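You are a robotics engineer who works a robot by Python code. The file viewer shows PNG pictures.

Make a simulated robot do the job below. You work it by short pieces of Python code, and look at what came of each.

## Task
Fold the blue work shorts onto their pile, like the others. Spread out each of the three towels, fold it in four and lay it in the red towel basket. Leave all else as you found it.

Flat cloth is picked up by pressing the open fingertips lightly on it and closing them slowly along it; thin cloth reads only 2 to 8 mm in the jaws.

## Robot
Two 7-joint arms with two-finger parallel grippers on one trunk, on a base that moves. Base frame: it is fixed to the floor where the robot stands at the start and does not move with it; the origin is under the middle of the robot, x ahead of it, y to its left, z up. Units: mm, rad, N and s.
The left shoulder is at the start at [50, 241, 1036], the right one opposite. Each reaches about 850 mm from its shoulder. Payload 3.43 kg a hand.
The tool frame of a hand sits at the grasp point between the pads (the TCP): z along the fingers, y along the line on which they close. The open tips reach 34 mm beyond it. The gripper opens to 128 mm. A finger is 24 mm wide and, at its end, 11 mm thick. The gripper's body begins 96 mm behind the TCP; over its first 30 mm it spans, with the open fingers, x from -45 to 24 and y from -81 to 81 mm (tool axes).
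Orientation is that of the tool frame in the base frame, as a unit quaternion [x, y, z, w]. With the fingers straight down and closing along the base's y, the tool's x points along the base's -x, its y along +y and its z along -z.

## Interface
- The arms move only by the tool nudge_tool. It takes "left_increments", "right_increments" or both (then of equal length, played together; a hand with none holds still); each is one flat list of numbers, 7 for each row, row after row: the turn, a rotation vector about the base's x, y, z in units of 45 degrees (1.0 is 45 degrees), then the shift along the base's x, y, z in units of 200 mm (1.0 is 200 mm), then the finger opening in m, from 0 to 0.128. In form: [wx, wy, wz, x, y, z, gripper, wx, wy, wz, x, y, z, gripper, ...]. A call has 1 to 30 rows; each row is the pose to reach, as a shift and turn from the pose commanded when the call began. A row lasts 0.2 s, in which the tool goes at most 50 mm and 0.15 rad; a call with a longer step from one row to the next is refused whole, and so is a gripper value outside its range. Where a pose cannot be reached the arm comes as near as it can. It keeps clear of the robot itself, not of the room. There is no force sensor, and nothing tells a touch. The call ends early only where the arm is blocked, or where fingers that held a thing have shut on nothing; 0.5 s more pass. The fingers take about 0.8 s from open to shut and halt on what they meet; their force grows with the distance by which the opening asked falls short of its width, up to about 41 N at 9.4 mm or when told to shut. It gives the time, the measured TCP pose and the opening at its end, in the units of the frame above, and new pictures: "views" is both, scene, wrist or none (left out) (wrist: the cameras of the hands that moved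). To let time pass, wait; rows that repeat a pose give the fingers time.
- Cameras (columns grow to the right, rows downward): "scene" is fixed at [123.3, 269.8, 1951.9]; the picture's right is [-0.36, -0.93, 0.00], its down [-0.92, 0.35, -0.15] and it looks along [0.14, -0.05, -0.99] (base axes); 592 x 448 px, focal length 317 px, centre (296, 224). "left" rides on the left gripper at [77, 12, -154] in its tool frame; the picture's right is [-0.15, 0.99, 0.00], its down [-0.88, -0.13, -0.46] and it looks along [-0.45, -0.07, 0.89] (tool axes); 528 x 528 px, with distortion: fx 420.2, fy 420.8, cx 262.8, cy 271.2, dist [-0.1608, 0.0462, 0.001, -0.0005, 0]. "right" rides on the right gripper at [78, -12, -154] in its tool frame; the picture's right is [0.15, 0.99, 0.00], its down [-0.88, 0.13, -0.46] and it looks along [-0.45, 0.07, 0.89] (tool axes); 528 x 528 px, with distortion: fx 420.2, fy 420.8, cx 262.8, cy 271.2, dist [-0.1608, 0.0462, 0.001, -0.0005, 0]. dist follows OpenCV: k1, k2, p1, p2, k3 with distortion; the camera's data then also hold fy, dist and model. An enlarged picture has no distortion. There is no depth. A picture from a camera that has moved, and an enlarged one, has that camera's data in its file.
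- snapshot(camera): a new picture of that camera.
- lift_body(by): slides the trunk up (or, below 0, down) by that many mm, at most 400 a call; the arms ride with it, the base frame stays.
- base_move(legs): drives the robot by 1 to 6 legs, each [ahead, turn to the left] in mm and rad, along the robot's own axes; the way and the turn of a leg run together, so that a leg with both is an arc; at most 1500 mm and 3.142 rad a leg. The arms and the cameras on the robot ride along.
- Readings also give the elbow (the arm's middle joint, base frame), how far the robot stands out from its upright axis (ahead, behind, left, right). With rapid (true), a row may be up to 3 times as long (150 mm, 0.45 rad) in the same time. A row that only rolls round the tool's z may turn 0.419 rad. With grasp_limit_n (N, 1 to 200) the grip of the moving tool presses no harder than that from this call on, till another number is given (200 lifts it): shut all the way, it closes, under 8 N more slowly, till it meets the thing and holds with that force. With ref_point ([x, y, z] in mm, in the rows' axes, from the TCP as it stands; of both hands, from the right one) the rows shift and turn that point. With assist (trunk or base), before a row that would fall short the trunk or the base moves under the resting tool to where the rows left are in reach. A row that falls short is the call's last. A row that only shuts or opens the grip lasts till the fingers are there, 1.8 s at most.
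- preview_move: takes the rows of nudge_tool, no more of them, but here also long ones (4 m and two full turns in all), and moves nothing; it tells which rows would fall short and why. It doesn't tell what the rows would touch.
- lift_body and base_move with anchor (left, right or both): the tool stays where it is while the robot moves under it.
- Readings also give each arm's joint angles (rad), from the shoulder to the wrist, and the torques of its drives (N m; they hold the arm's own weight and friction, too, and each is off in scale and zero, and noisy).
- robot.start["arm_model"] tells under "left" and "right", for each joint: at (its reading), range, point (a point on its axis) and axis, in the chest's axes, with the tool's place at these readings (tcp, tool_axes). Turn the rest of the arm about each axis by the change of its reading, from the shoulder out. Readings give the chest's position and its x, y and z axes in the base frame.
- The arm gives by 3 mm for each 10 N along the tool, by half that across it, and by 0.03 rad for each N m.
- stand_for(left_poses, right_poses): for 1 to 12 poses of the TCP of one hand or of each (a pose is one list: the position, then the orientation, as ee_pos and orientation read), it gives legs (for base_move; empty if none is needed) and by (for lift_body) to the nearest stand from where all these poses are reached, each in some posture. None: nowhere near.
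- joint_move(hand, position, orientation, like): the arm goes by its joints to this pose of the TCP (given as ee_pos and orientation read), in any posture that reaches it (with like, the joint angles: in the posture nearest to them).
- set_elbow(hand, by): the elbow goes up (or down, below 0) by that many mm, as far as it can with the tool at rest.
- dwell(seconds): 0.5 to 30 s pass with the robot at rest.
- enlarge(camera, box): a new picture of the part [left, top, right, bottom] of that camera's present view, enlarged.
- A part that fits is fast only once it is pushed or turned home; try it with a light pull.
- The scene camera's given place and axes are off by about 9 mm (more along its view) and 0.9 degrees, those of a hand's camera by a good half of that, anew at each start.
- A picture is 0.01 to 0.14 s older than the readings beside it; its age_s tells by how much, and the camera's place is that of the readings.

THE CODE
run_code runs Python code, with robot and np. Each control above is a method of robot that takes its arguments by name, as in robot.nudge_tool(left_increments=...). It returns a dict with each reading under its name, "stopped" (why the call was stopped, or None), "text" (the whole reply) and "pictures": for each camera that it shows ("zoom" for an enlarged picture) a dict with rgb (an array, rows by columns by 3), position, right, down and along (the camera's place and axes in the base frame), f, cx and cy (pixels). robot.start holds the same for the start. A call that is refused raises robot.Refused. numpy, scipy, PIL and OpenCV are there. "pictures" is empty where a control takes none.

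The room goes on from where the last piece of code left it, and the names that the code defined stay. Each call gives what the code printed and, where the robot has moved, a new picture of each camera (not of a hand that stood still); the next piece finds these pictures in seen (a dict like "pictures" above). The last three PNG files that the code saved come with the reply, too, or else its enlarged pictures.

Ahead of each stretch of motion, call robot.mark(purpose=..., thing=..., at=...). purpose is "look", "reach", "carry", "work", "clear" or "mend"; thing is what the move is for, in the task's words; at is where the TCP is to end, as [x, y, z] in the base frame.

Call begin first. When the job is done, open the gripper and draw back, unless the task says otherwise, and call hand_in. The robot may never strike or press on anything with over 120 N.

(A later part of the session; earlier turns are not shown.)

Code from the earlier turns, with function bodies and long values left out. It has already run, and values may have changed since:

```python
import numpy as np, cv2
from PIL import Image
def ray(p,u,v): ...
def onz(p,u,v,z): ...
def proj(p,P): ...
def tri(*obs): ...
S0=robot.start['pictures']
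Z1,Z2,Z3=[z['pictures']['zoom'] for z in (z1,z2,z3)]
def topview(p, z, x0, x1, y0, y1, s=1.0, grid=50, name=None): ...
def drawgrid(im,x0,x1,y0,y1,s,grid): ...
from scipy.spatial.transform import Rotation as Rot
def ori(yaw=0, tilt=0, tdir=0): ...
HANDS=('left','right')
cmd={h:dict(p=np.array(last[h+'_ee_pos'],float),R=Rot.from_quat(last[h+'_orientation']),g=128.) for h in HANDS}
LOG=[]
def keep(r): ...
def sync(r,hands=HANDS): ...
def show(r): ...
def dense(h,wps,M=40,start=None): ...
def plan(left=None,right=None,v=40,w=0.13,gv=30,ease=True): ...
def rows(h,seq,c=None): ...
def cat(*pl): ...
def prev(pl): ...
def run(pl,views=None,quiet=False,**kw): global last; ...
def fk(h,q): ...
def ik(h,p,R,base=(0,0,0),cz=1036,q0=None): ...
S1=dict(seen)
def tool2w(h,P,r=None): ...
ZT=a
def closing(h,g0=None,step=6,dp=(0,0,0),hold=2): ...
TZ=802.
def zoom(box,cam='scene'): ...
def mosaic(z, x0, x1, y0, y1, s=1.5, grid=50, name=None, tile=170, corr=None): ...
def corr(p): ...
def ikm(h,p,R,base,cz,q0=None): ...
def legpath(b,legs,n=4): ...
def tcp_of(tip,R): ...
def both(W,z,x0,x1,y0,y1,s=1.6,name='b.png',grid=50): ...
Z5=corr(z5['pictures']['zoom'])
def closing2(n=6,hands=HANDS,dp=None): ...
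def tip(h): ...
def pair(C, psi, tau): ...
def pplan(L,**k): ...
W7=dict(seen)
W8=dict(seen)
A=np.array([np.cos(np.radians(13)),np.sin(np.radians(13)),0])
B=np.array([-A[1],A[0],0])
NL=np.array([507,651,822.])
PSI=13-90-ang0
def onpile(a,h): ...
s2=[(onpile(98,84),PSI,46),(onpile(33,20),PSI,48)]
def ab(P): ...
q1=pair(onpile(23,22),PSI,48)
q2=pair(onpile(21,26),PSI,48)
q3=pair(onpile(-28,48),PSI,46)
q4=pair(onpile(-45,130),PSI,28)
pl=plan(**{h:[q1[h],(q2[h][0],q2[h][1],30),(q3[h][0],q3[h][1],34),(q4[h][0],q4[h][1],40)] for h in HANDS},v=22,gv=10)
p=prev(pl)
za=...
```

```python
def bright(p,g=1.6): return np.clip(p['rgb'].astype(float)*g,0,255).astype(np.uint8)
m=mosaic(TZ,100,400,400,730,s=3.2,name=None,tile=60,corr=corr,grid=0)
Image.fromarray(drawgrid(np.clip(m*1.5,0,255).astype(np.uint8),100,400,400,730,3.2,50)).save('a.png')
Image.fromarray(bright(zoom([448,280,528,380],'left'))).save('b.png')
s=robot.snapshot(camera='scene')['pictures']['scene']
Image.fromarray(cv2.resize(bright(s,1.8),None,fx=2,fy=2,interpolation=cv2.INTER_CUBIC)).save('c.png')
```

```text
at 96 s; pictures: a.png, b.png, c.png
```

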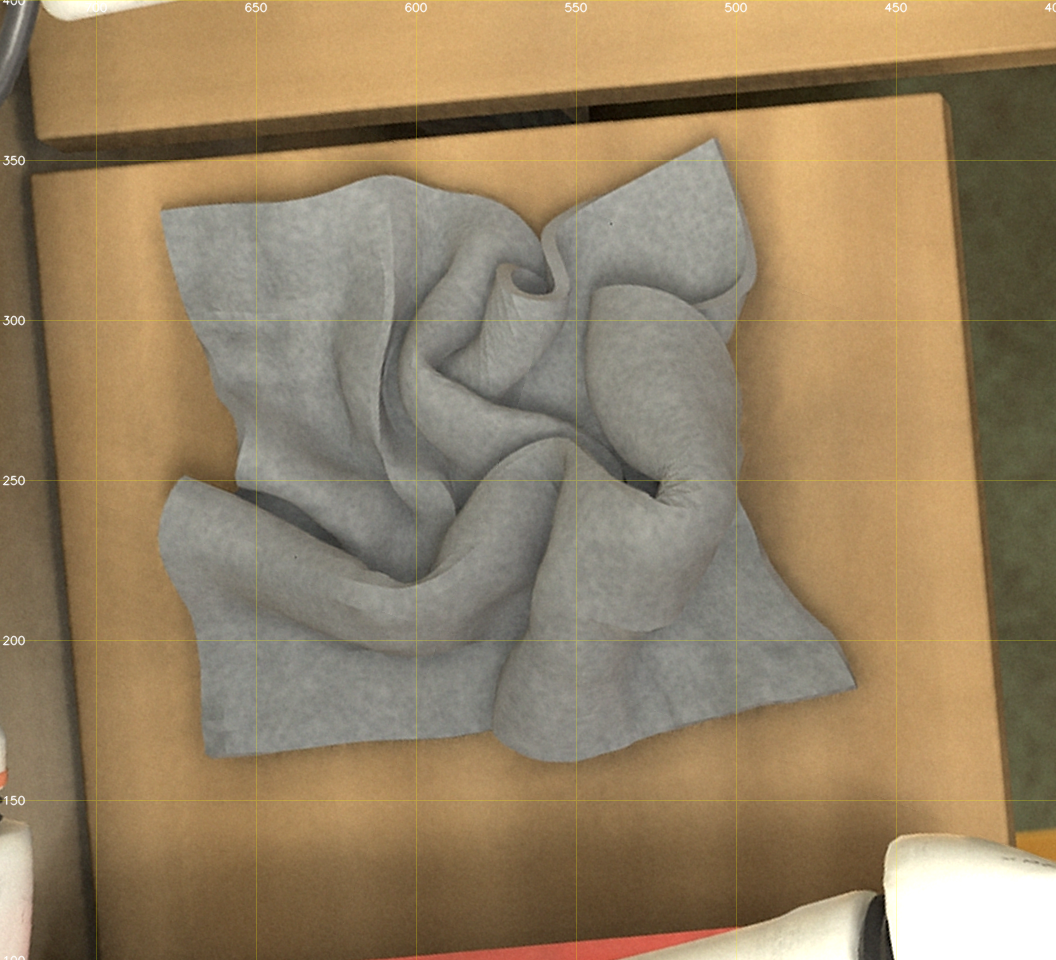

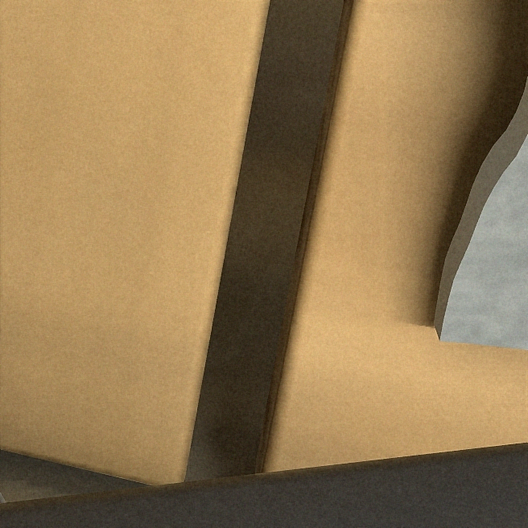

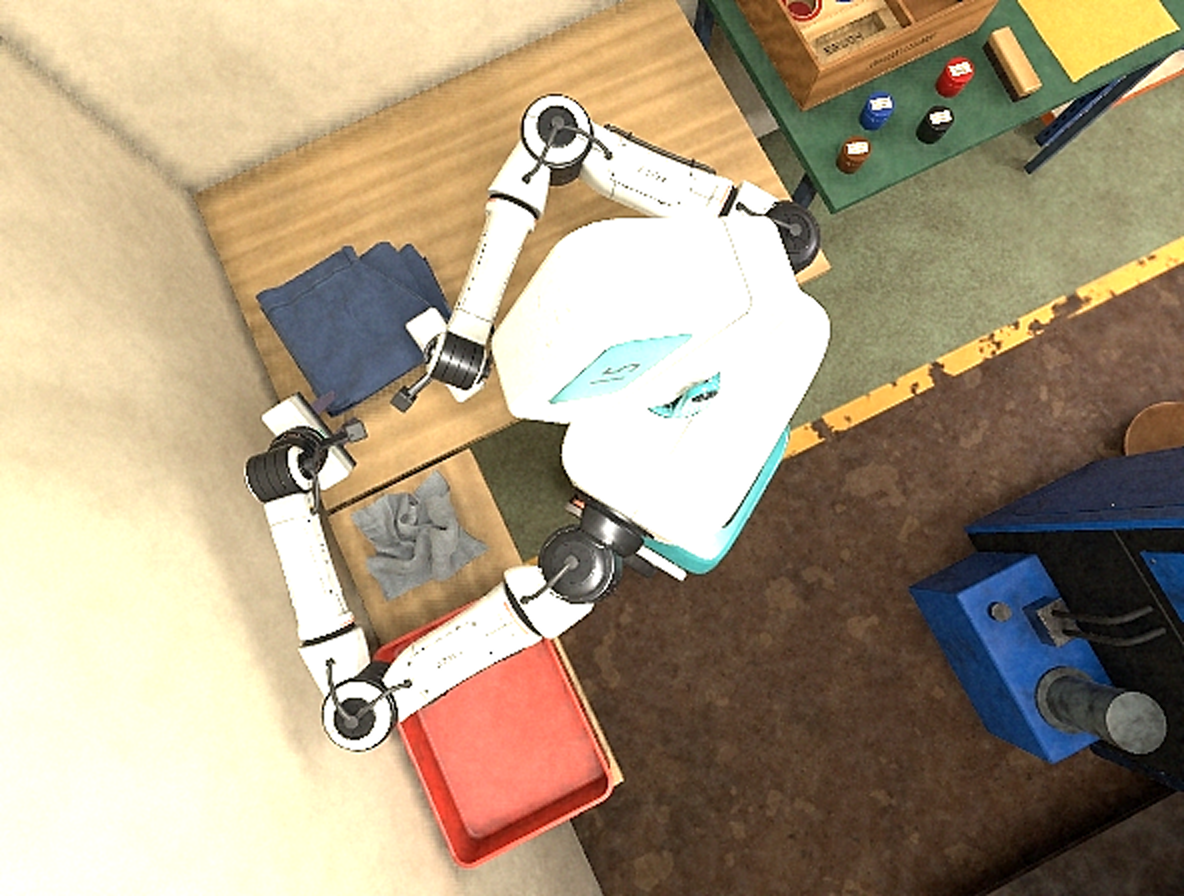

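```python
def gam(rgb,g=.5): return (255*(rgb/255.)**g).astype(np.uint8)
a=gam(zoom([170,222,230,262])['rgb']);b=gam(zoom([500,10,592,100])['rgb']);c=gam(zoom([330,0,420,110])['rgb']);d=gam(zoom([480,330,592,448])['rgb'])
Image.fromarray(np.vstack([np.hstack([a,b]),np.hstack([c,d])])).save('a.png')
ims=[gam(l[1]['rgb'],.6) for l in LOG]
print(len(ims))
sel=[gam(x['rgb'],.55) for x in (S0['right'],S1['right'],S1['left'],W7['left'],W7['right'],W8['left'])]
Image.fromarray(np.vstack([np.hstack(sel[:3]),np.hstack(sel[3:])])).save('b.png')
```

```text
34
at 96 s; pictures: a.png, b.png
```

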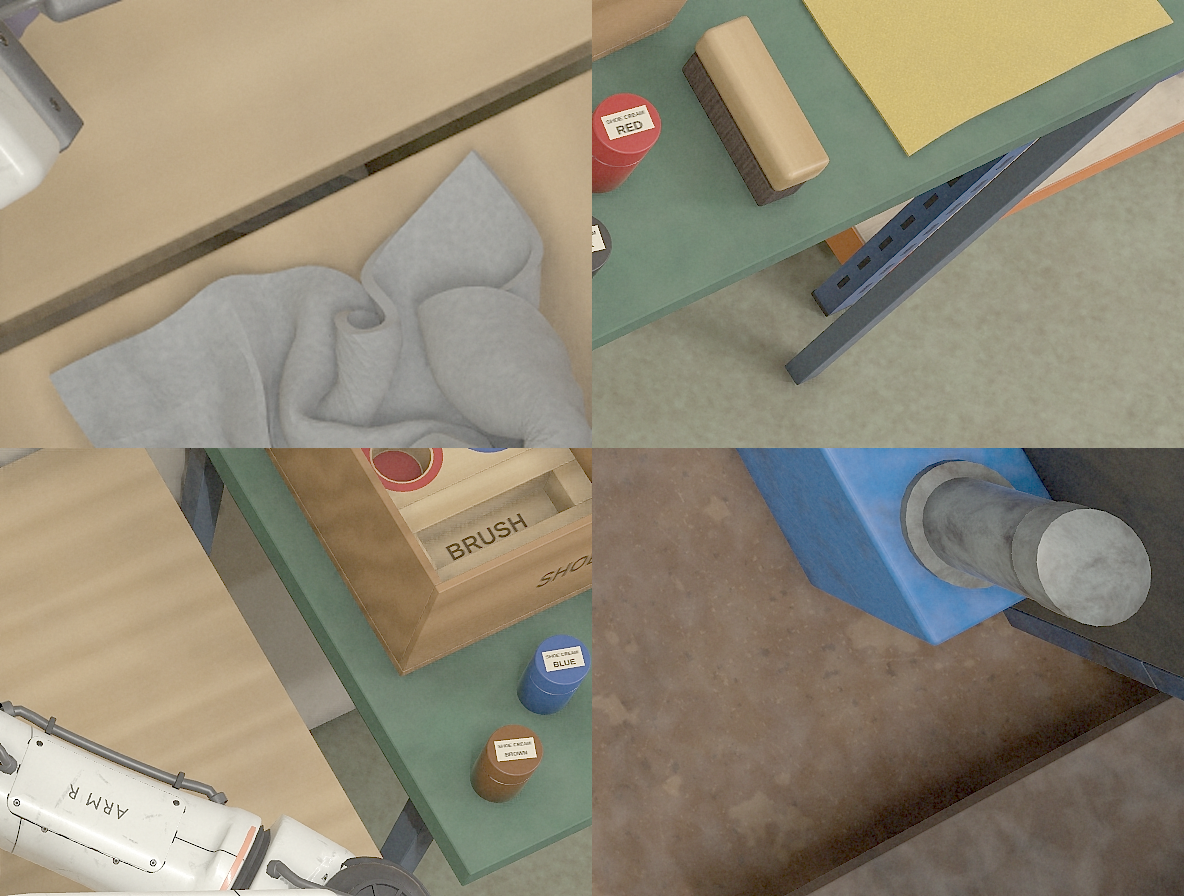

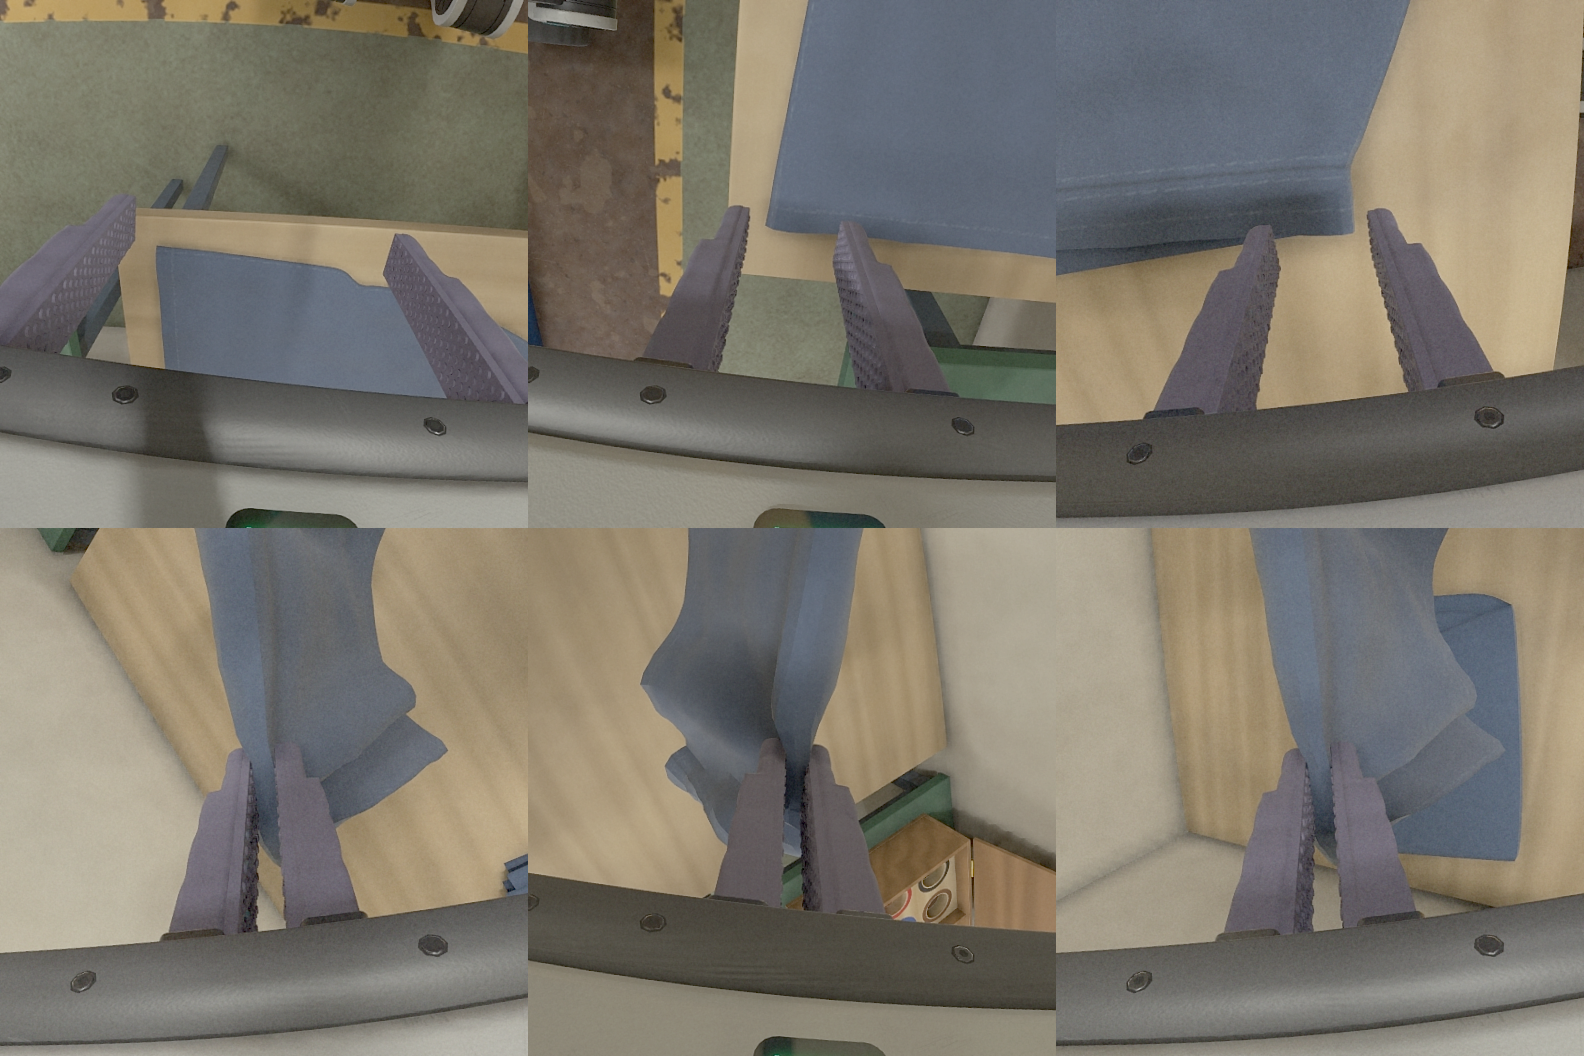

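```python
a=bright(zoom([155,108,205,146]),2.0);b=cv2.resize(bright(zoom([15,50,115,150],'left'),1.6),(448,448));c=cv2.resize(bright(zoom([405,110,505,210],'right'),2.0),(448,448))
Image.fromarray(np.hstack([a,b,c])).save('a.png')
print('ear',tri((seen['left'],41,98),(seen['right'],472,162)),tri((seen['left'],60,92),(seen['right'],452,162)))
print('C1',tri((seen['left'],514.5,344.5),(corr(ZT),72,182)),onz(seen['left'],514.5,344.5,806))
Z3c=corr(Z3)
Image.fromarray(cv2.resize(bright(Z3,1.5)[120:448,160:460],None,fx=3,fy=3,interpolation=cv2.INTER_CUBIC)).save('b.png')
```

```text
ear (array([822.1, 530.1, 833.4]), [0.8, 0.8]) (array([817.1, 523.9, 812. ]), [0.8, 0.8])
C1 (array([332.6, 679.1, 805.1]), [0.1, 0.1]) [332.8 678.7 806. ]
at 96 s; pictures: a.png, b.png
```

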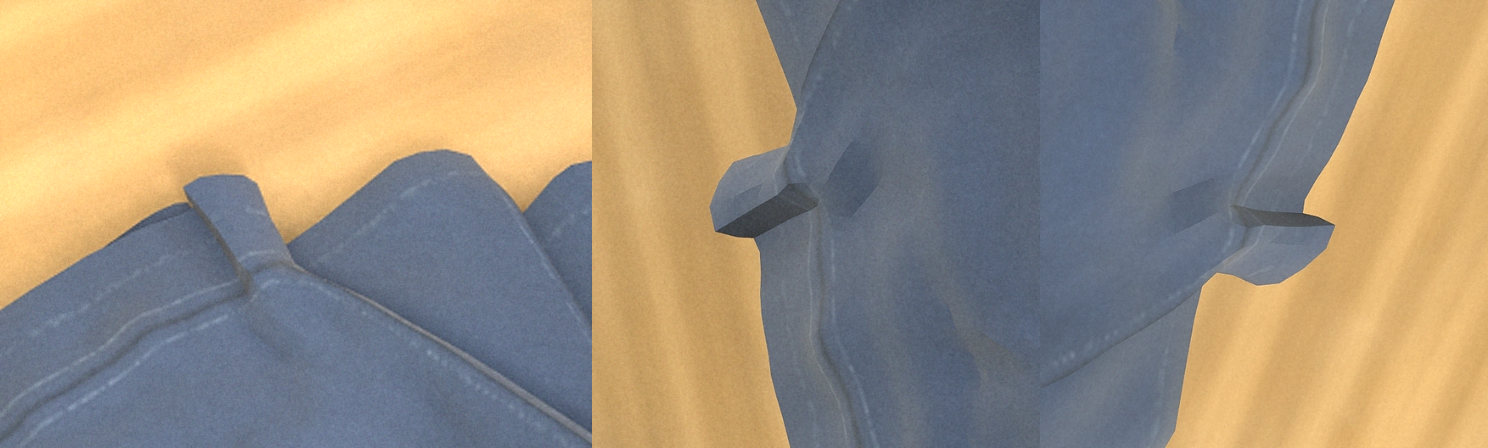

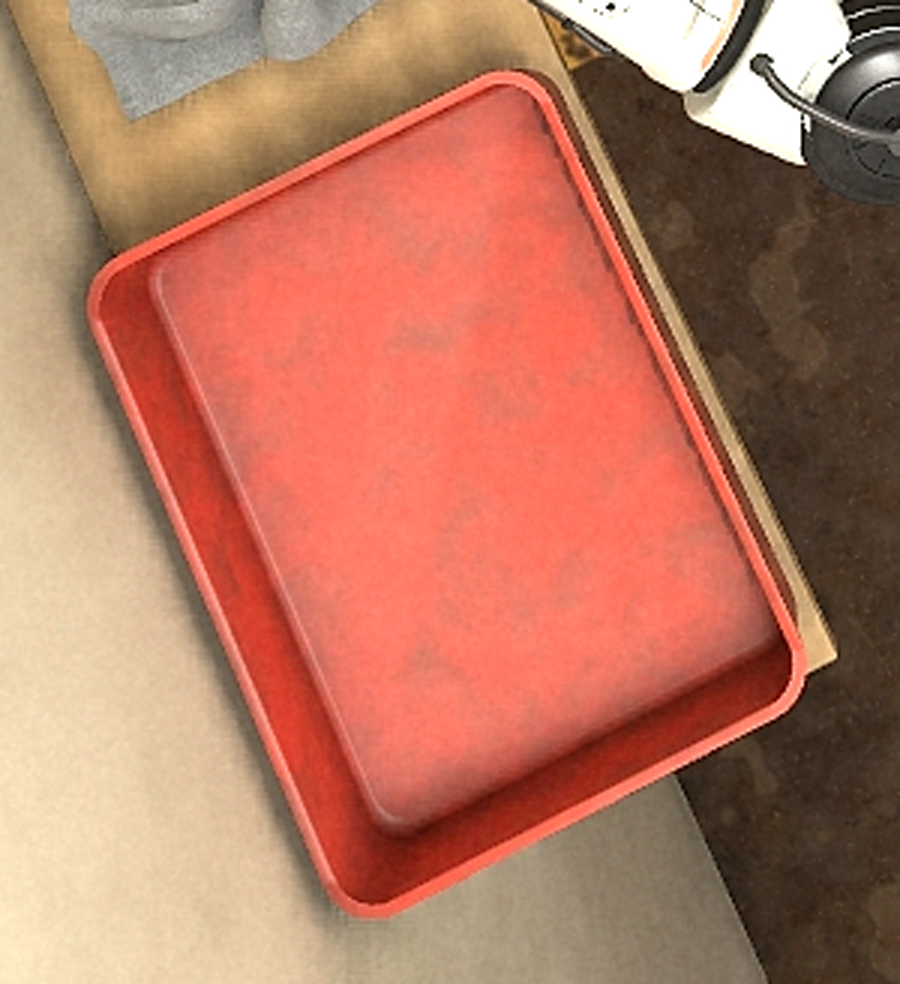

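```python
f=lambda u,v:(160+u/3,120+v/3)
bot=[(143,265),(528,75),(385,845),(785,640)];rim=[(75,275),(530,52),(350,935),(822,695)]
Bt=np.array([onz(Z3c,*f(*p),806) for p in bot]);print(Bt,Bt.mean(0))
for z in (850,870,890,910):
    Rm=np.array([onz(Z3c,*f(*p),z) for p in rim]);print(z,Rm.mean(0),Rm[:,:2].ravel())
b=legpath((217,79,37.7),[[-150,.1],[0,.5]],2)[-1];print(b)
def gr(c,nin,side,op=32,out=3,inset=15):
    # c corner, nin: inward normal of the held edge (deg); side: direction along that edge, away from the corner (deg)
    n=np.array([np.cos(np.radians(nin)),np.sin(np.radians(nin))]);s=np.array([np.cos(np.radians(side)),np.sin(np.radians(side))])
    return np.array(c,float)+n*(op/2-out)+s*inset
g3=gr((186,462),115,25);g4=gr((356,507),110,200);print(g3,g4)
for cz in (1167,1100):
    for y3,y4 in ((205,20),(25,20),(205,200)):
        print(cz,y3,y4,[(np.round(v[0],2).tolist(),round(v[1])) for v in (ikm('left',[*g3,836],ori(y3),b,cz),ikm('right',[*g4,836],ori(y4),b,cz))])
```

```text
[[  82.5  681.8  806. ]
 [ 104.6  432.6  806. ]
 [-265.2  652.5  806. ]
 [-243.4  403.2  806. ]] [-80.4 542.5 806. ]
850 [-84.7 546.  850. ] [  92.6  703.8  117.   420.9 -285.8  670.2 -262.7  389.3]
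870 [-81. 541. 870.] [  93.1  695.9  117.1  418.1 -278.4  663.  -255.6  387.1]
890 [-77.2 536.  890. ] [  93.7  688.   117.2  415.4 -271.   655.7 -248.6  385. ]
910 [-73.4 531.  910. ] [  94.2  680.2  117.3  412.6 -263.6  648.4 -241.6  382.8]
(np.float64(103.08494330897464), np.float64(-18.51564125064167), np.float64(72.0774677078494))
[194.1 480.1] [337.5 514.1]
1167 205 20 [([1.32, 0.32, -1.5, 1.39, -1.81, 1.52, 0.25], 0), ([1.42, 0.11, -1.62, 0.89, -1.65, 1.42, -1.44], 0)]
1167 25 20 [([1.4, 0.32, -1.63, 1.39, -1.71, 1.43, -2.88], 0), ([1.42, 0.11, -1.62, 0.89, -1.65, 1.42, -1.44], 0)]
1167 205 200 [([1.32, 0.32, -1.5, 1.39, -1.81, 1.52, 0.25], 0), ([1.39, 0.11, -1.56, 0.89, -1.71, 1.45, 1.7], 0)]
1100 205 20 [([1.46, 0.34, -1.5, 1.44, -1.68, 1.59, 0.27], 0), ([1.52, 0.14, -1.57, 0.96, -1.61, 1.54, -1.41], 0)]
1100 25 20 [([1.5, 0.34, -1.56, 1.44, -1.64, 1.55, -2.86], 0), ([1.52, 0.14, -1.57, 0.96, -1.61, 1.54, -1.41], 0)]
1100 205 200 [([1.46, 0.34, -1.5, 1.44, -1.68, 1.59, 0.27], 0), ([1.5, 0.14, -1.53, 0.96, -1.65, 1.55, 1.73], 0)]
at 96 s; pictures: none, as the robot has not moved
```

```python
robot.mark(purpose='reach',thing='first towel, two neighbouring corners',at=[195,481,837])
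r=robot.base_move(legs=[[-138,0.1],[0,0.49]]);last=r;sync(r);print(r['stopped'],r['robot x, y, heading'],r['chest position'],r['stands out']);show(r)
def gpose(c,nin,side,hand,op=32,out=3,inset=19,lean=11,fwd=4,z=804):
    # straddle the held edge at corner c; camera on the inner side; wrist leans outward
    xy=gr(c,nin,side,op,out,inset)
    yaw=nin+90 if hand=='left' else nin-90
    ax=lambda d:np.array([np.sin(np.radians(d)),-np.cos(np.radians(d)),0])
    inward=nin-90 if hand=='left' else nin+90
    R=Rot.from_rotvec(ax(nin)*np.radians(fwd))*ori(yaw,lean,inward)
    return np.array([xy[0],xy[1],z]),R
t3,R3=gpose((186,462),115,25,'left');t4,R4=gpose((356,507),110,200,'right')
pl=plan(left=[(tcp_of(t3+[0,0,70],R3),R3,32)],right=[(tcp_of(t4+[0,0,70],R4),R4,32)],v=40)
p=prev(pl)
if 'every row' in p['text']: r=run(pl,views='both')
```

```text
None [111.8, -10.4, 1.252] [110.5, -13.5, 1166.2] [550.0, 280.0, 590.0, 300.0]
t 98.3 stopped None
  left [ 27.3 545.7 982.4] err [0. 0. 0.] rot 0.000 grip 40.6 q [1.38, 1.18, -1.27, 1.91, -1.56, 1.19, -1.33] elb [-325.0, 327.0, 1146.0]
  right [166.  416.3 981.4] err [0. 0. 0.] rot 0.000 grip 40.3 q [1.77, -0.1, -1.67, 1.68, -1.84, 1.63, 0.61] elb [402.0, 259.0, 1225.0]
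rows 11 every row is in reach
t 101.0 stopped None
  left [192.1 476.8 907.1] err [-0.7 -0.2 -0.2] rot 0.005 grip 33.7 q [1.37, 0.5, -1.41, 1.74, -1.87, 1.52, 0.4] elb [-140.0, 414.0, 1113.0]
  right [340.3 512.6 907.6] err [-0.3 -0.1  0.3] rot 0.002 grip 33.3 q [1.52, 0.22, -1.57, 0.98, -1.42, 1.45, -1.5] elb [498.0, 233.0, 1150.0]
at 101 s; pictures: scene, right, left
```

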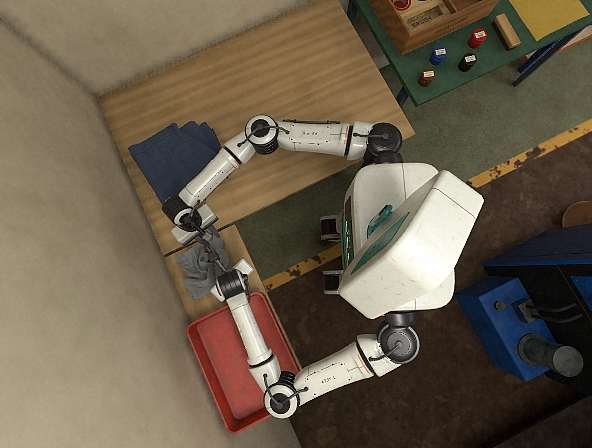

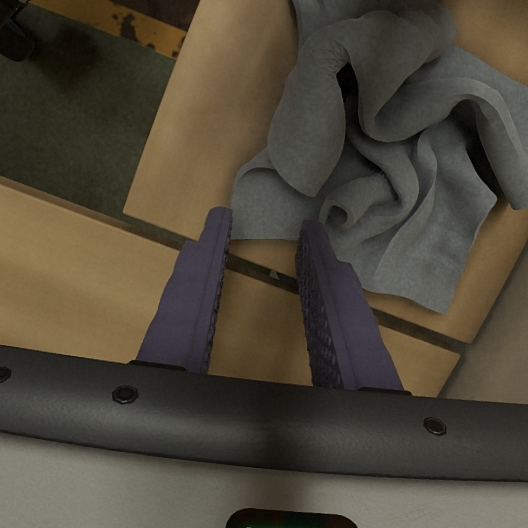

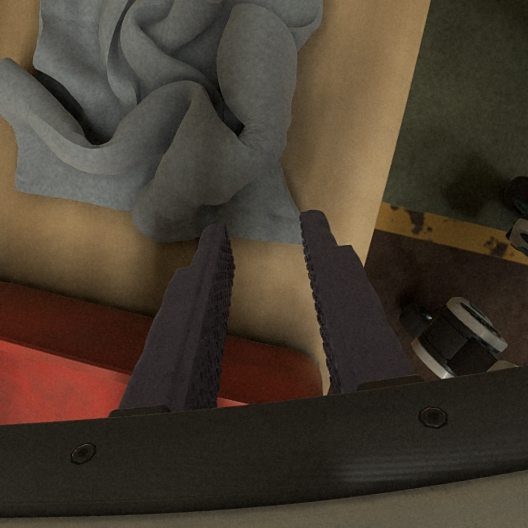

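```python
def overlay(p,items,scale=1.5,g=1.5):
    im=cv2.resize(bright(p,g),None,fx=scale,fy=scale,interpolation=cv2.INTER_CUBIC)
    for t,R,op in items:
        for s in (-1,1):
            Q=np.array([[-12,s*op/2,0],[12,s*op/2,0],[12,s*(op/2+11),0],[-12,s*(op/2+11),0]])
            uv=(proj(p,np.array(t)+R.apply(Q))+.5)*scale
            cv2.polylines(im,[uv.round().astype(np.int32)],True,(0,255,0),1,cv2.LINE_AA)
    return im
Wt=dict(seen)
Image.fromarray(np.hstack([overlay(Wt[h],[(t3,R3,32),(t4,R4,32)]) for h in HANDS])).save('a.png')
print('C4',onz(Wt['right'],231,239,806),'C2',onz(Wt['left'],16,191,806),'C1',onz(Wt['right'],447,314,806))
print('roll tip',tri((Wt['right'],312,196),(corr(ZT),285,138)))
```

```text
C4 [352.7 507.2 806. ] C2 [160.1 660.6 806. ] C1 [330.6 674.4 806. ]
roll tip (array([304.2, 532.1, 840.4]), [0.0, 0.0])
at 101 s; pictures: a.png
```

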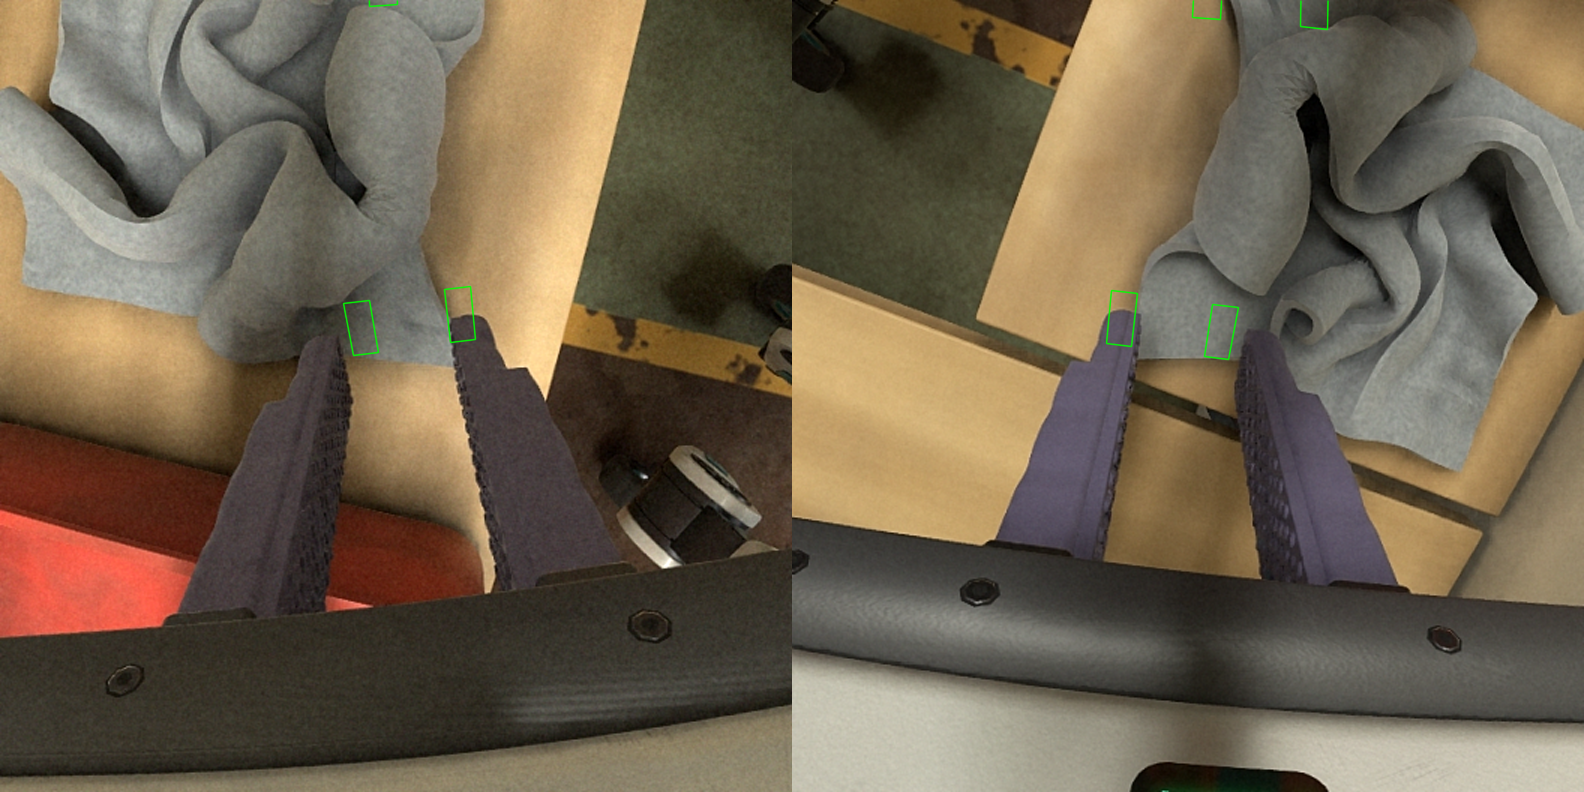

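```python
t3,R3=gpose((184,459.5),115,25,'left',z=803.5);t4,R4=gpose((353.5,507),110,200,'right',z=803.5)
pl=plan(left=[(tcp_of(t3+[0,0,18],R3),R3,32),(tcp_of(t3,R3),R3,32)],right=[(tcp_of(t4+[0,0,18],R4),R4,32),(tcp_of(t4,R4),R4,32)],v=20)
r=run(pl,views='wrist')
```

```text
t 102.8 stopped None
  left [190.2 474.2 837.7] err [-0.6 -0.3  0.9] rot 0.003 grip 30.7 q [1.25, 0.5, -1.48, 1.71, -1.99, 1.4, 0.39] elb [-142.0, 406.0, 1080.0]
  right [337.1 513.1 839.2] err [-1.   0.4  2.4] rot 0.004 grip 32.3 q [1.41, 0.19, -1.61, 0.92, -1.47, 1.34, -1.54] elb [488.0, 234.0, 1116.0]
at 103 s; pictures: scene, right, left
```

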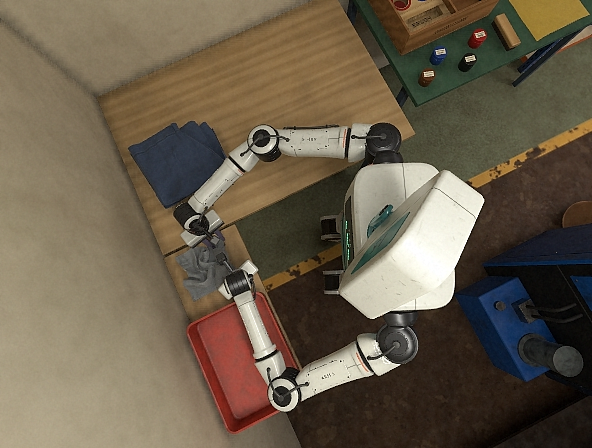

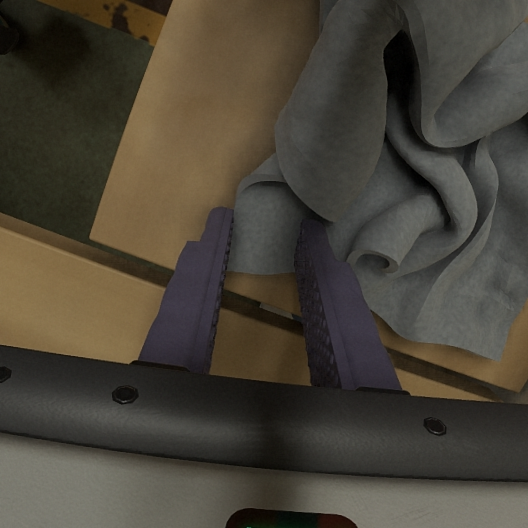

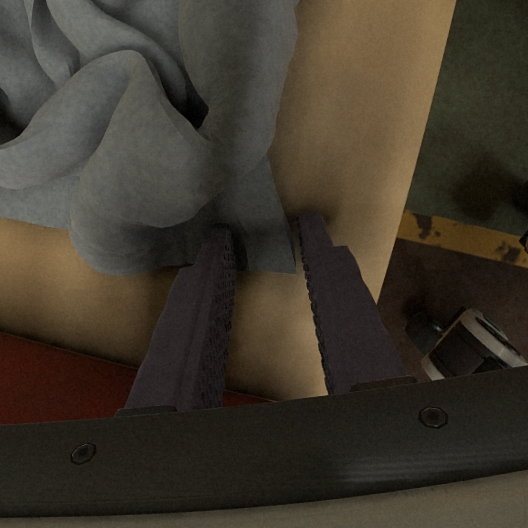

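```python
r=run(closing2(2,dp={'left':[0,0,-1],'right':[0,0,0]}))
robot.mark(purpose='work',thing='first towel, lift by two corners and spread',at=[170,465,900])
pl=plan(left=[(cmd['left']['p']+[-14,-12,60],None,None)],right=[(cmd['right']['p']+[16,-4,60],None,None)],v=22)
r=run(pl,views='wrist')
```

```text
t 104.7 stopped None
  left [190.5 474.7 837.8] err [-0.3  0.2  2. ] rot 0.010 grip 4.3 q [1.26, 0.49, -1.48, 1.71, -2.0, 1.4, 0.4] elb [-141.0, 406.0, 1080.0]
  right [337.6 512.8 839.5] err [-0.5  0.1  2.7] rot 0.008 grip 3.6 q [1.41, 0.2, -1.6, 0.93, -1.47, 1.34, -1.54] elb [489.0, 233.0, 1116.0]
t 106.1 stopped None
  left [176.5 462.3 896. ] err [-0.3 -0.2  0.2] rot 0.006 grip 4.3 q [1.34, 0.55, -1.41, 1.83, -1.9, 1.51, 0.44] elb [-156.0, 410.0, 1106.0]
  right [353.8 508.6 897.4] err [-0.3 -0.1  0.6] rot 0.005 grip 3.6 q [1.5, 0.26, -1.57, 1.01, -1.43, 1.44, -1.52] elb [508.0, 227.0, 1144.0]
at 106 s; pictures: scene, right, left
```

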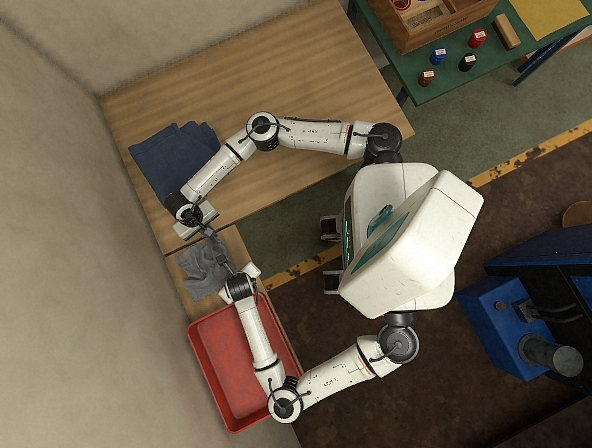

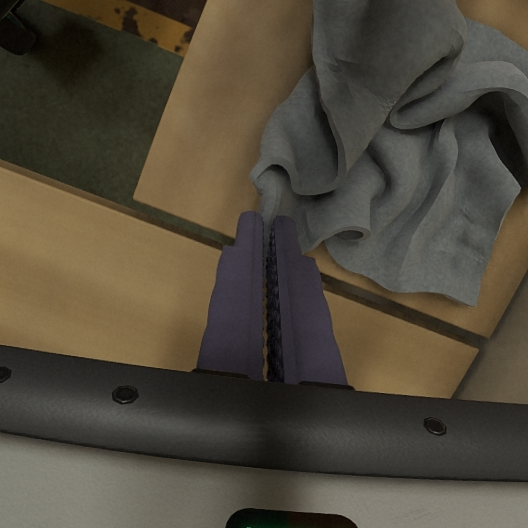

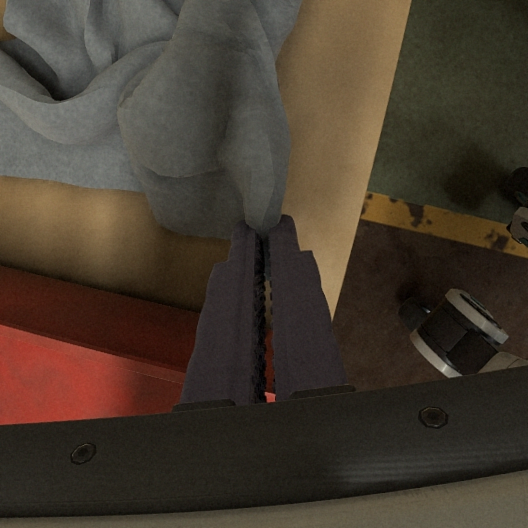

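```python
def axd(d): return np.array([np.sin(np.radians(d)),-np.cos(np.radians(d)),0])
def uv2(d): return np.array([np.cos(np.radians(d)),np.sin(np.radians(d)),0])
def edge(C,phi,s,tau,lean=11,g=None):
    out={}
    for h,sg in (('left',1),('right',-1)):
        R=Rot.from_rotvec(axd(phi)*np.radians(tau))*ori(phi+90*sg,lean,phi-90*sg)
        out[h]=(tcp_of(np.array(C,float)+sg*s/2*uv2(phi+90),R),R,g)
    return out
def eplan(L,**k):
    Q=[edge(*x) for x in L];return plan(left=[q['left'] for q in Q],right=[q['right'] for q in Q],**k)
pl=eplan([([268,490,1010],92,205,12),([275,485,1150],74,230,25)],v=32)
p=prev(pl)
if 'every row' in p['text']:
    robot.mark(purpose='work',thing='first towel, lift by two corners and spread',at=list(pl['left'][-1][0]))
    r=run(pl,views='both')
    za=corr(zoom([110,170,300,330]));Image.fromarray(bright(za)).save('a.png')
```

```text
rows 11 every row is in reach
t 108.9 stopped None
  left [ 153.6  504.7 1180.2] err [-0.7 -0.2 -0. ] rot 0.002 grip 4.3 q [1.8, 0.6, -1.13, 1.72, -1.62, 1.76, -0.45] elb [-173.0, 404.0, 1235.0]
  right [ 387.3  438.1 1180.1] err [-0.6  0.1 -0.1] rot 0.005 grip 3.6 q [1.99, 0.65, -1.4, 1.67, -1.46, 1.56, -0.58] elb [591.0, 128.0, 1274.0]
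at 109 s; pictures: scene, right, left, a.png
```

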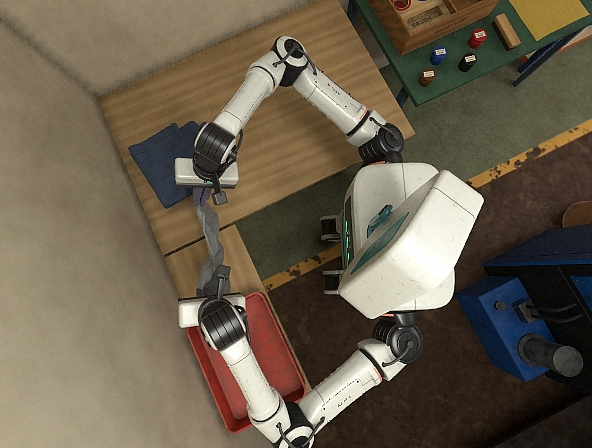

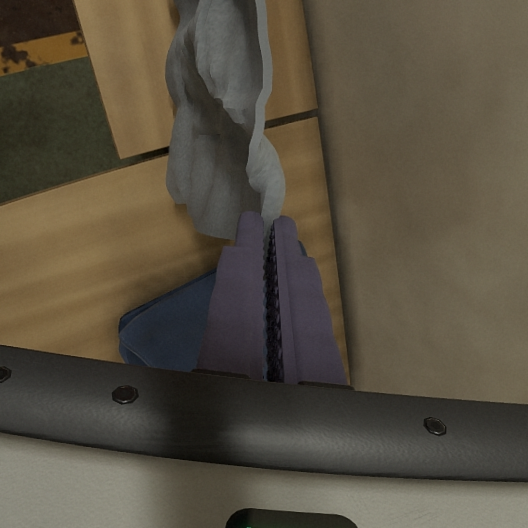

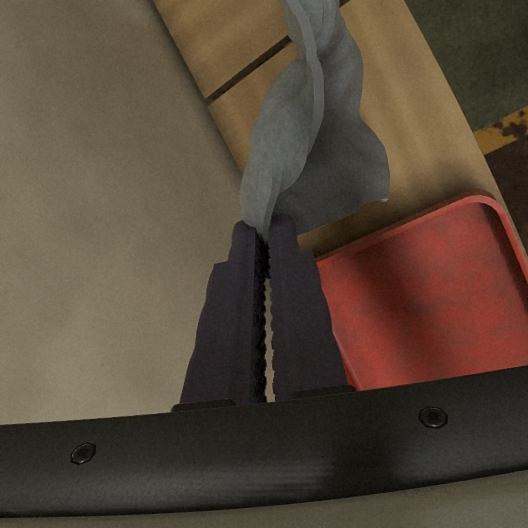

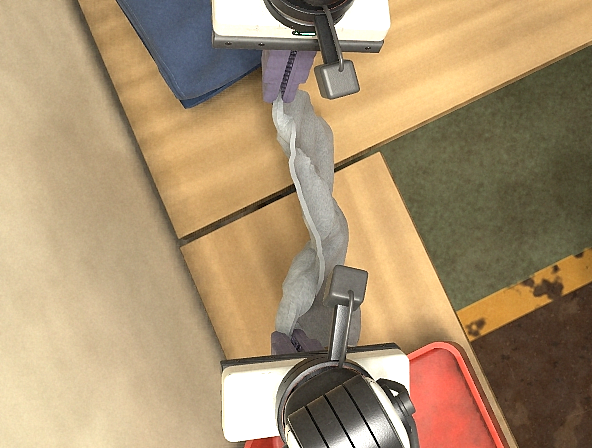

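```python
Wt=dict(seen)
pts=[(281,98),(283,115),(293,133),(293,165),(303,200),(319,250),(321,280),(308,308),(295,330)]
curveR=np.array([(262,0),(266,40),(267,80),(259,110),(259,130),(252,160),(256,185),(268,205)],float)
curveL=np.array([(297,0),(308,40),(318,75),(319,110),(308,150),(290,180),(272,205)],float)
def dist_poly(q,C):
    best=1e9
    for a,b in zip(C[:-1],C[1:]):
        t=np.clip((q-a)@(b-a)/((b-a)@(b-a)),0,1);best=min(best,np.linalg.norm(a+t*(b-a)-q))
    return best
P=np.array([onz(za,*p,1150) for p in pts]);print(P,np.linalg.norm(np.diff(P,axis=0),axis=1).sum(),tip('left'),tip('right'))
print('bottom corner',tri((Wt['left'],388,199),(Wt['right'],178,0)))
for z in (840,870,900,930): print(z,onz(Wt['left'],388,199,z),proj(za,onz(Wt['left'],388,199,z)))
```

```text
[[ 376.1  454.5 1150. ]
 [ 360.2  457.8 1150. ]
 [ 340.8  454.5 1150. ]
 [ 312.6  463.9 1150. ]
 [ 278.7  465.5 1150. ]
 [ 230.6  466.4 1150. ]
 [ 204.5  473.3 1150. ]
 [ 185.2  492.2 1150. ]
 [ 171.   509.2 1150. ]] 223.94352761206636 [ 164.5  516.7 1150. ] [ 385.5  453.3 1150. ]
bottom corner (array([109.8, 625.3, 457.9]), [21.1, 21.1])
840 [133.3 522.  840. ] [[370.6 349.8]]
870 [136.  515.3 870. ] [[369.7 347.5]]
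900 [138.7 508.7 900. ] [[368.7 345. ]]
930 [141.4 502.  930. ] [[367.7 342.4]]
at 109 s; pictures: none, as the robot has not moved
```

```python
robot.mark(purpose='carry',thing='first towel to the table',at=[800,290,1150])
r=robot.base_move(legs=[[0,-1.03]]);last=r;sync(r);print(r['stopped'],r['robot x, y, heading'],r['chest position'])
PHI=12;U=uv2(PHI);V=uv2(PHI+90);CT=np.array([675,135,TZ])
def ont(a,h,b=0): return CT+U*a+V*b+[0,0,h]
pl=eplan([(ont(215,330),PHI,250,42)],v=32)
p=prev(pl)
if 'every row' in p['text']:
    r=run(pl,views='both')
    za=corr(zoom([170,0,370,150]));Image.fromarray(bright(za)).save('a.png')
```

```text
None [109.6, -13.6, 0.204] [110.3, -13.6, 1165.4]
rows 10 every row is in reach
t 115.7 stopped None
  left [ 835.9  303.4 1156.8] err [-0.2 -0.3 -0. ] rot 0.008 grip 4.3 q [1.75, 0.22, -1.2, 0.59, -1.87, 1.19, -1.28] elb [395.0, 342.0, 1226.0]
  right [ 890.6   46.2 1156.9] err [-0.2 -0.2  0.1] rot 0.005 grip 3.6 q [1.82, 0.08, -1.45, 0.49, -1.68, 1.11, -1.21] elb [503.0, -183.0, 1245.0]
at 116 s; pictures: scene, right, left, a.png
```

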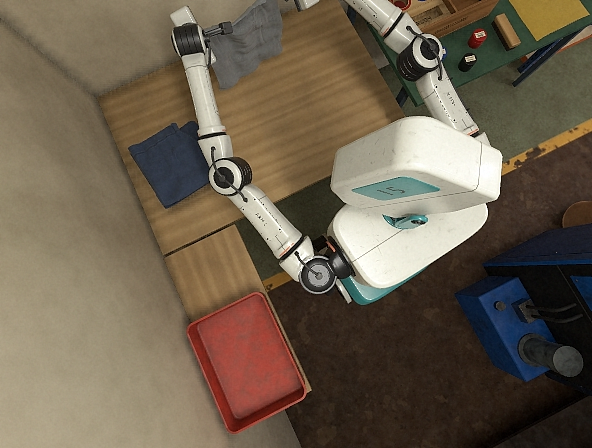

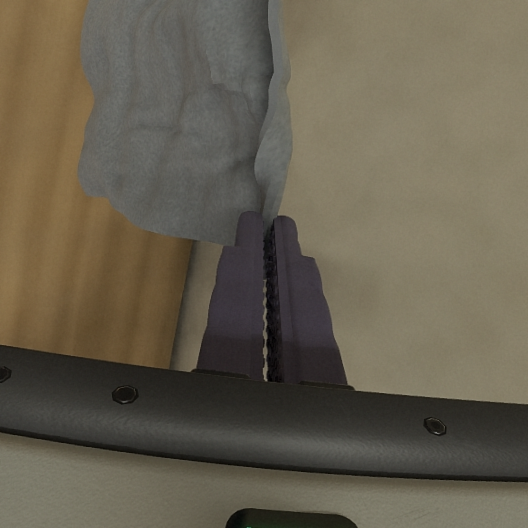

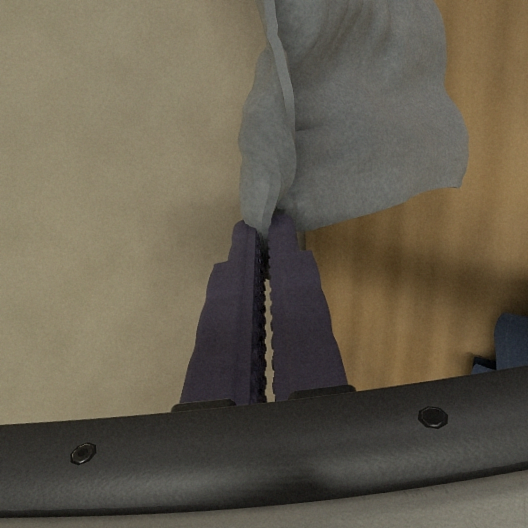

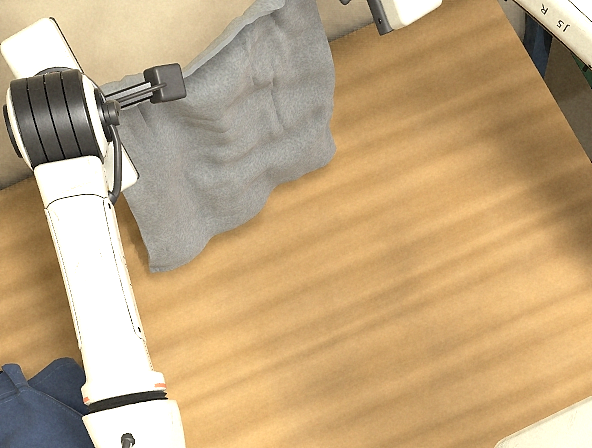

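```python
Wt=dict(seen)
def tb(P): P=np.array(P)-CT;return np.array([P@U,P@V,P[2]])
a,e=tri((Wt['left'],459,186),(za,151,272));print(tb(a),e)
b,e=tri((Wt['right'],82,190),(za,332,160));print(tb(b),e)
print(tb(tip('left')),tb(tip('right')))
for z in (1130,1110): print([tb(onz(za,*p,z)) for p in ((190,68),(225,40),(260,5))])
```

```text
[210.2 137.3  54.1] [2.3, 2.3]
[ 242.3 -151.5   13. ] [3.1, 3.1]
[215. 125. 330.] [ 215. -125.  330.]
[array([193.,  20., 328.]), array([200.2, -24.9, 328. ]), array([214.1, -74.3, 328. ])]
[array([210.2,  14.5, 308. ]), array([217.6, -31.5, 308. ]), array([231.8, -82.2, 308. ])]
at 116 s; pictures: none, as the robot has not moved
```

```python
pl=eplan([(ont(215,292),PHI,256,42),(ont(168,262),PHI,260,42),(ont(100,225),PHI,260,40),(ont(20,160),PHI,260,40),(ont(-60,85),PHI,260,40),(ont(-125,20),PHI,260,40)],v=30)
p=prev(pl)
if 'every row' in p['text']:
    robot.mark(purpose='work',thing='first towel, spread flat on the table',at=list(pl['left'][-1][0]))
    r=run(pl,views='both')
    m=mosaic(TZ+3,430,930,-120,400,s=1.8,tile=120,corr=corr,grid=0);Image.fromarray(drawgrid(np.clip(m*1.4,0,255).astype(np.uint8),430,930,-120,400,1.8,50)).save('a.png')
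```

```text
rows 17 every row is in reach
t 122.6 stopped None
  left [503.7 238.  847.3] err [ 0.3 -0.1 -0.3] rot 0.005 grip 4.3 q [0.95, 1.02, -1.48, 2.33, -2.77, 1.15, -0.14] elb [202.0, 511.0, 1063.0]
  right [559.5 -29.3 847.8] err [-0.6 -0.3  0.2] rot 0.002 grip 3.6 q [1.32, 0.77, -1.87, 2.29, -2.77, 1.22, 0.17] elb [471.0, -392.0, 1100.0]
at 123 s; pictures: scene, right, left, a.png
```

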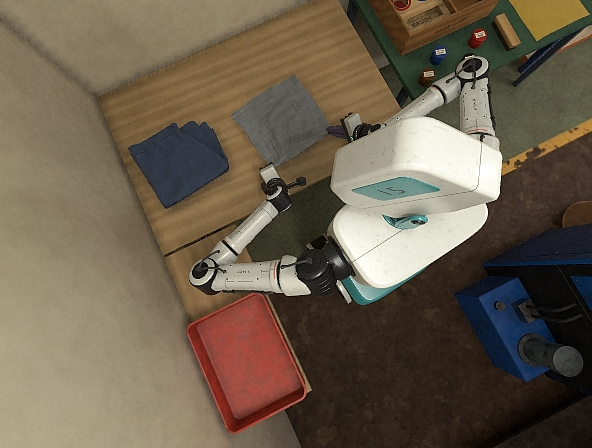

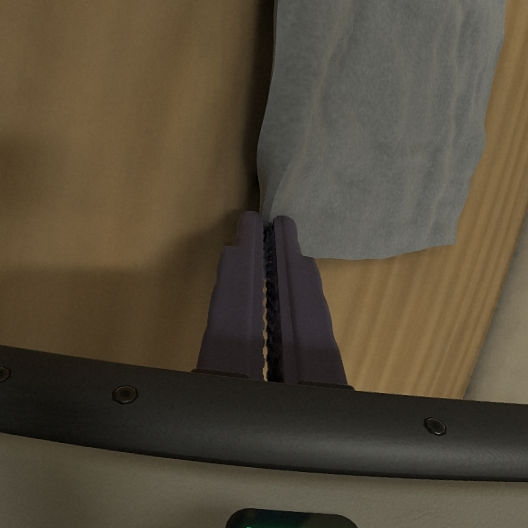

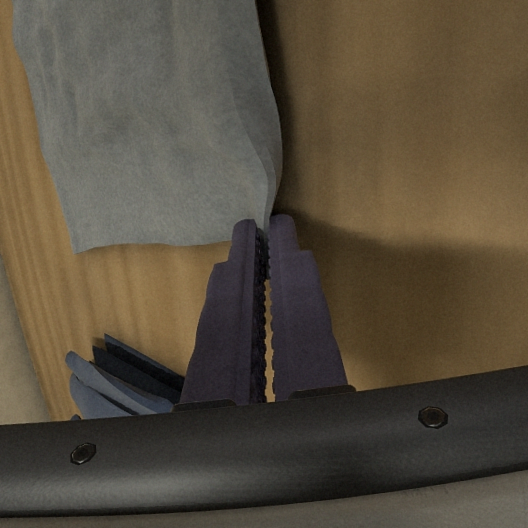

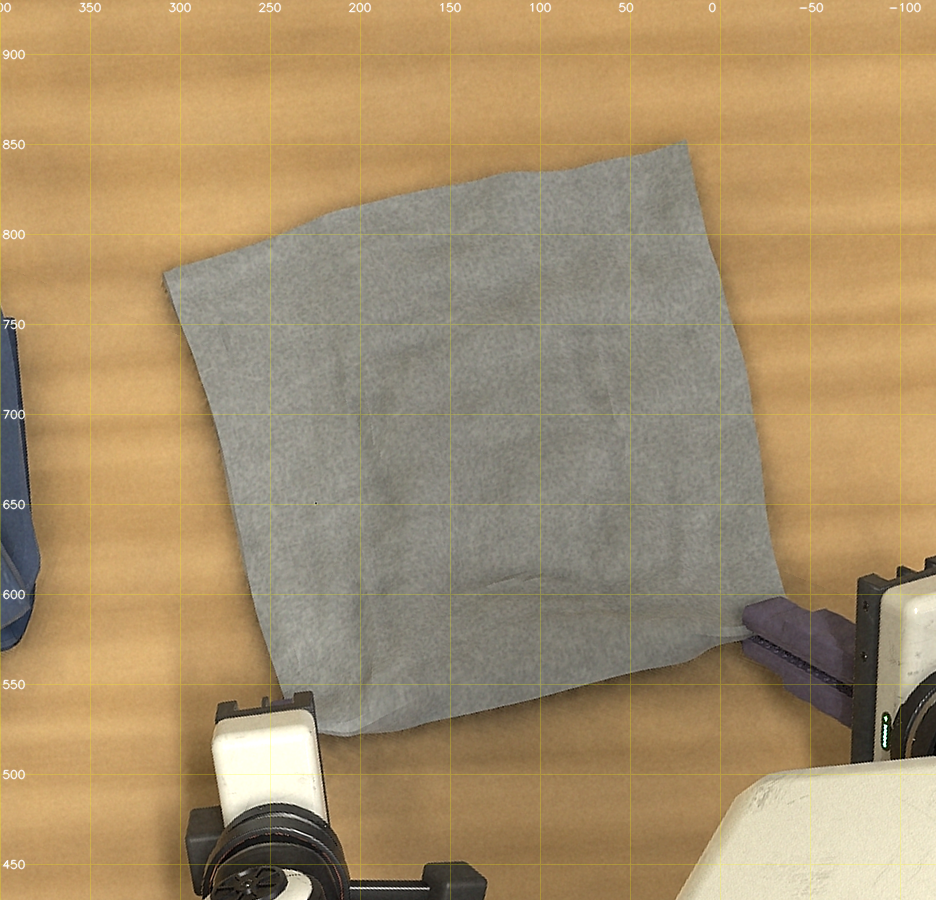

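```python
pl=eplan([(ont(-127,21),PHI,260,40,11,22),(ont(-148,36),PHI,262,38,11,26),(ont(-100,85),PHI,258,20,6,36),(ont(-8,62),PHI,254,0,4,44)],v=30,gv=11)
p=prev(pl)
if 'every row' in p['text']:
    robot.mark(purpose='clear',thing='first towel, let go of the corners',at=list(pl['left'][4][0]))
    pa={h:s[:5] for h,s in pl.items()};pb={h:s[5:] for h,s in pl.items()}
    r=run(pa,quiet=True)
    m=mosaic(TZ+3,430,930,-120,400,s=1.8,tile=120,corr=corr,grid=0);M1=m;Image.fromarray(drawgrid(np.clip(m*1.4,0,255).astype(np.uint8),430,930,-120,400,1.8,50)).save('a.png')
```

```text
rows 11 every row is in reach
at 124 s; pictures: scene, right, left, a.png
```

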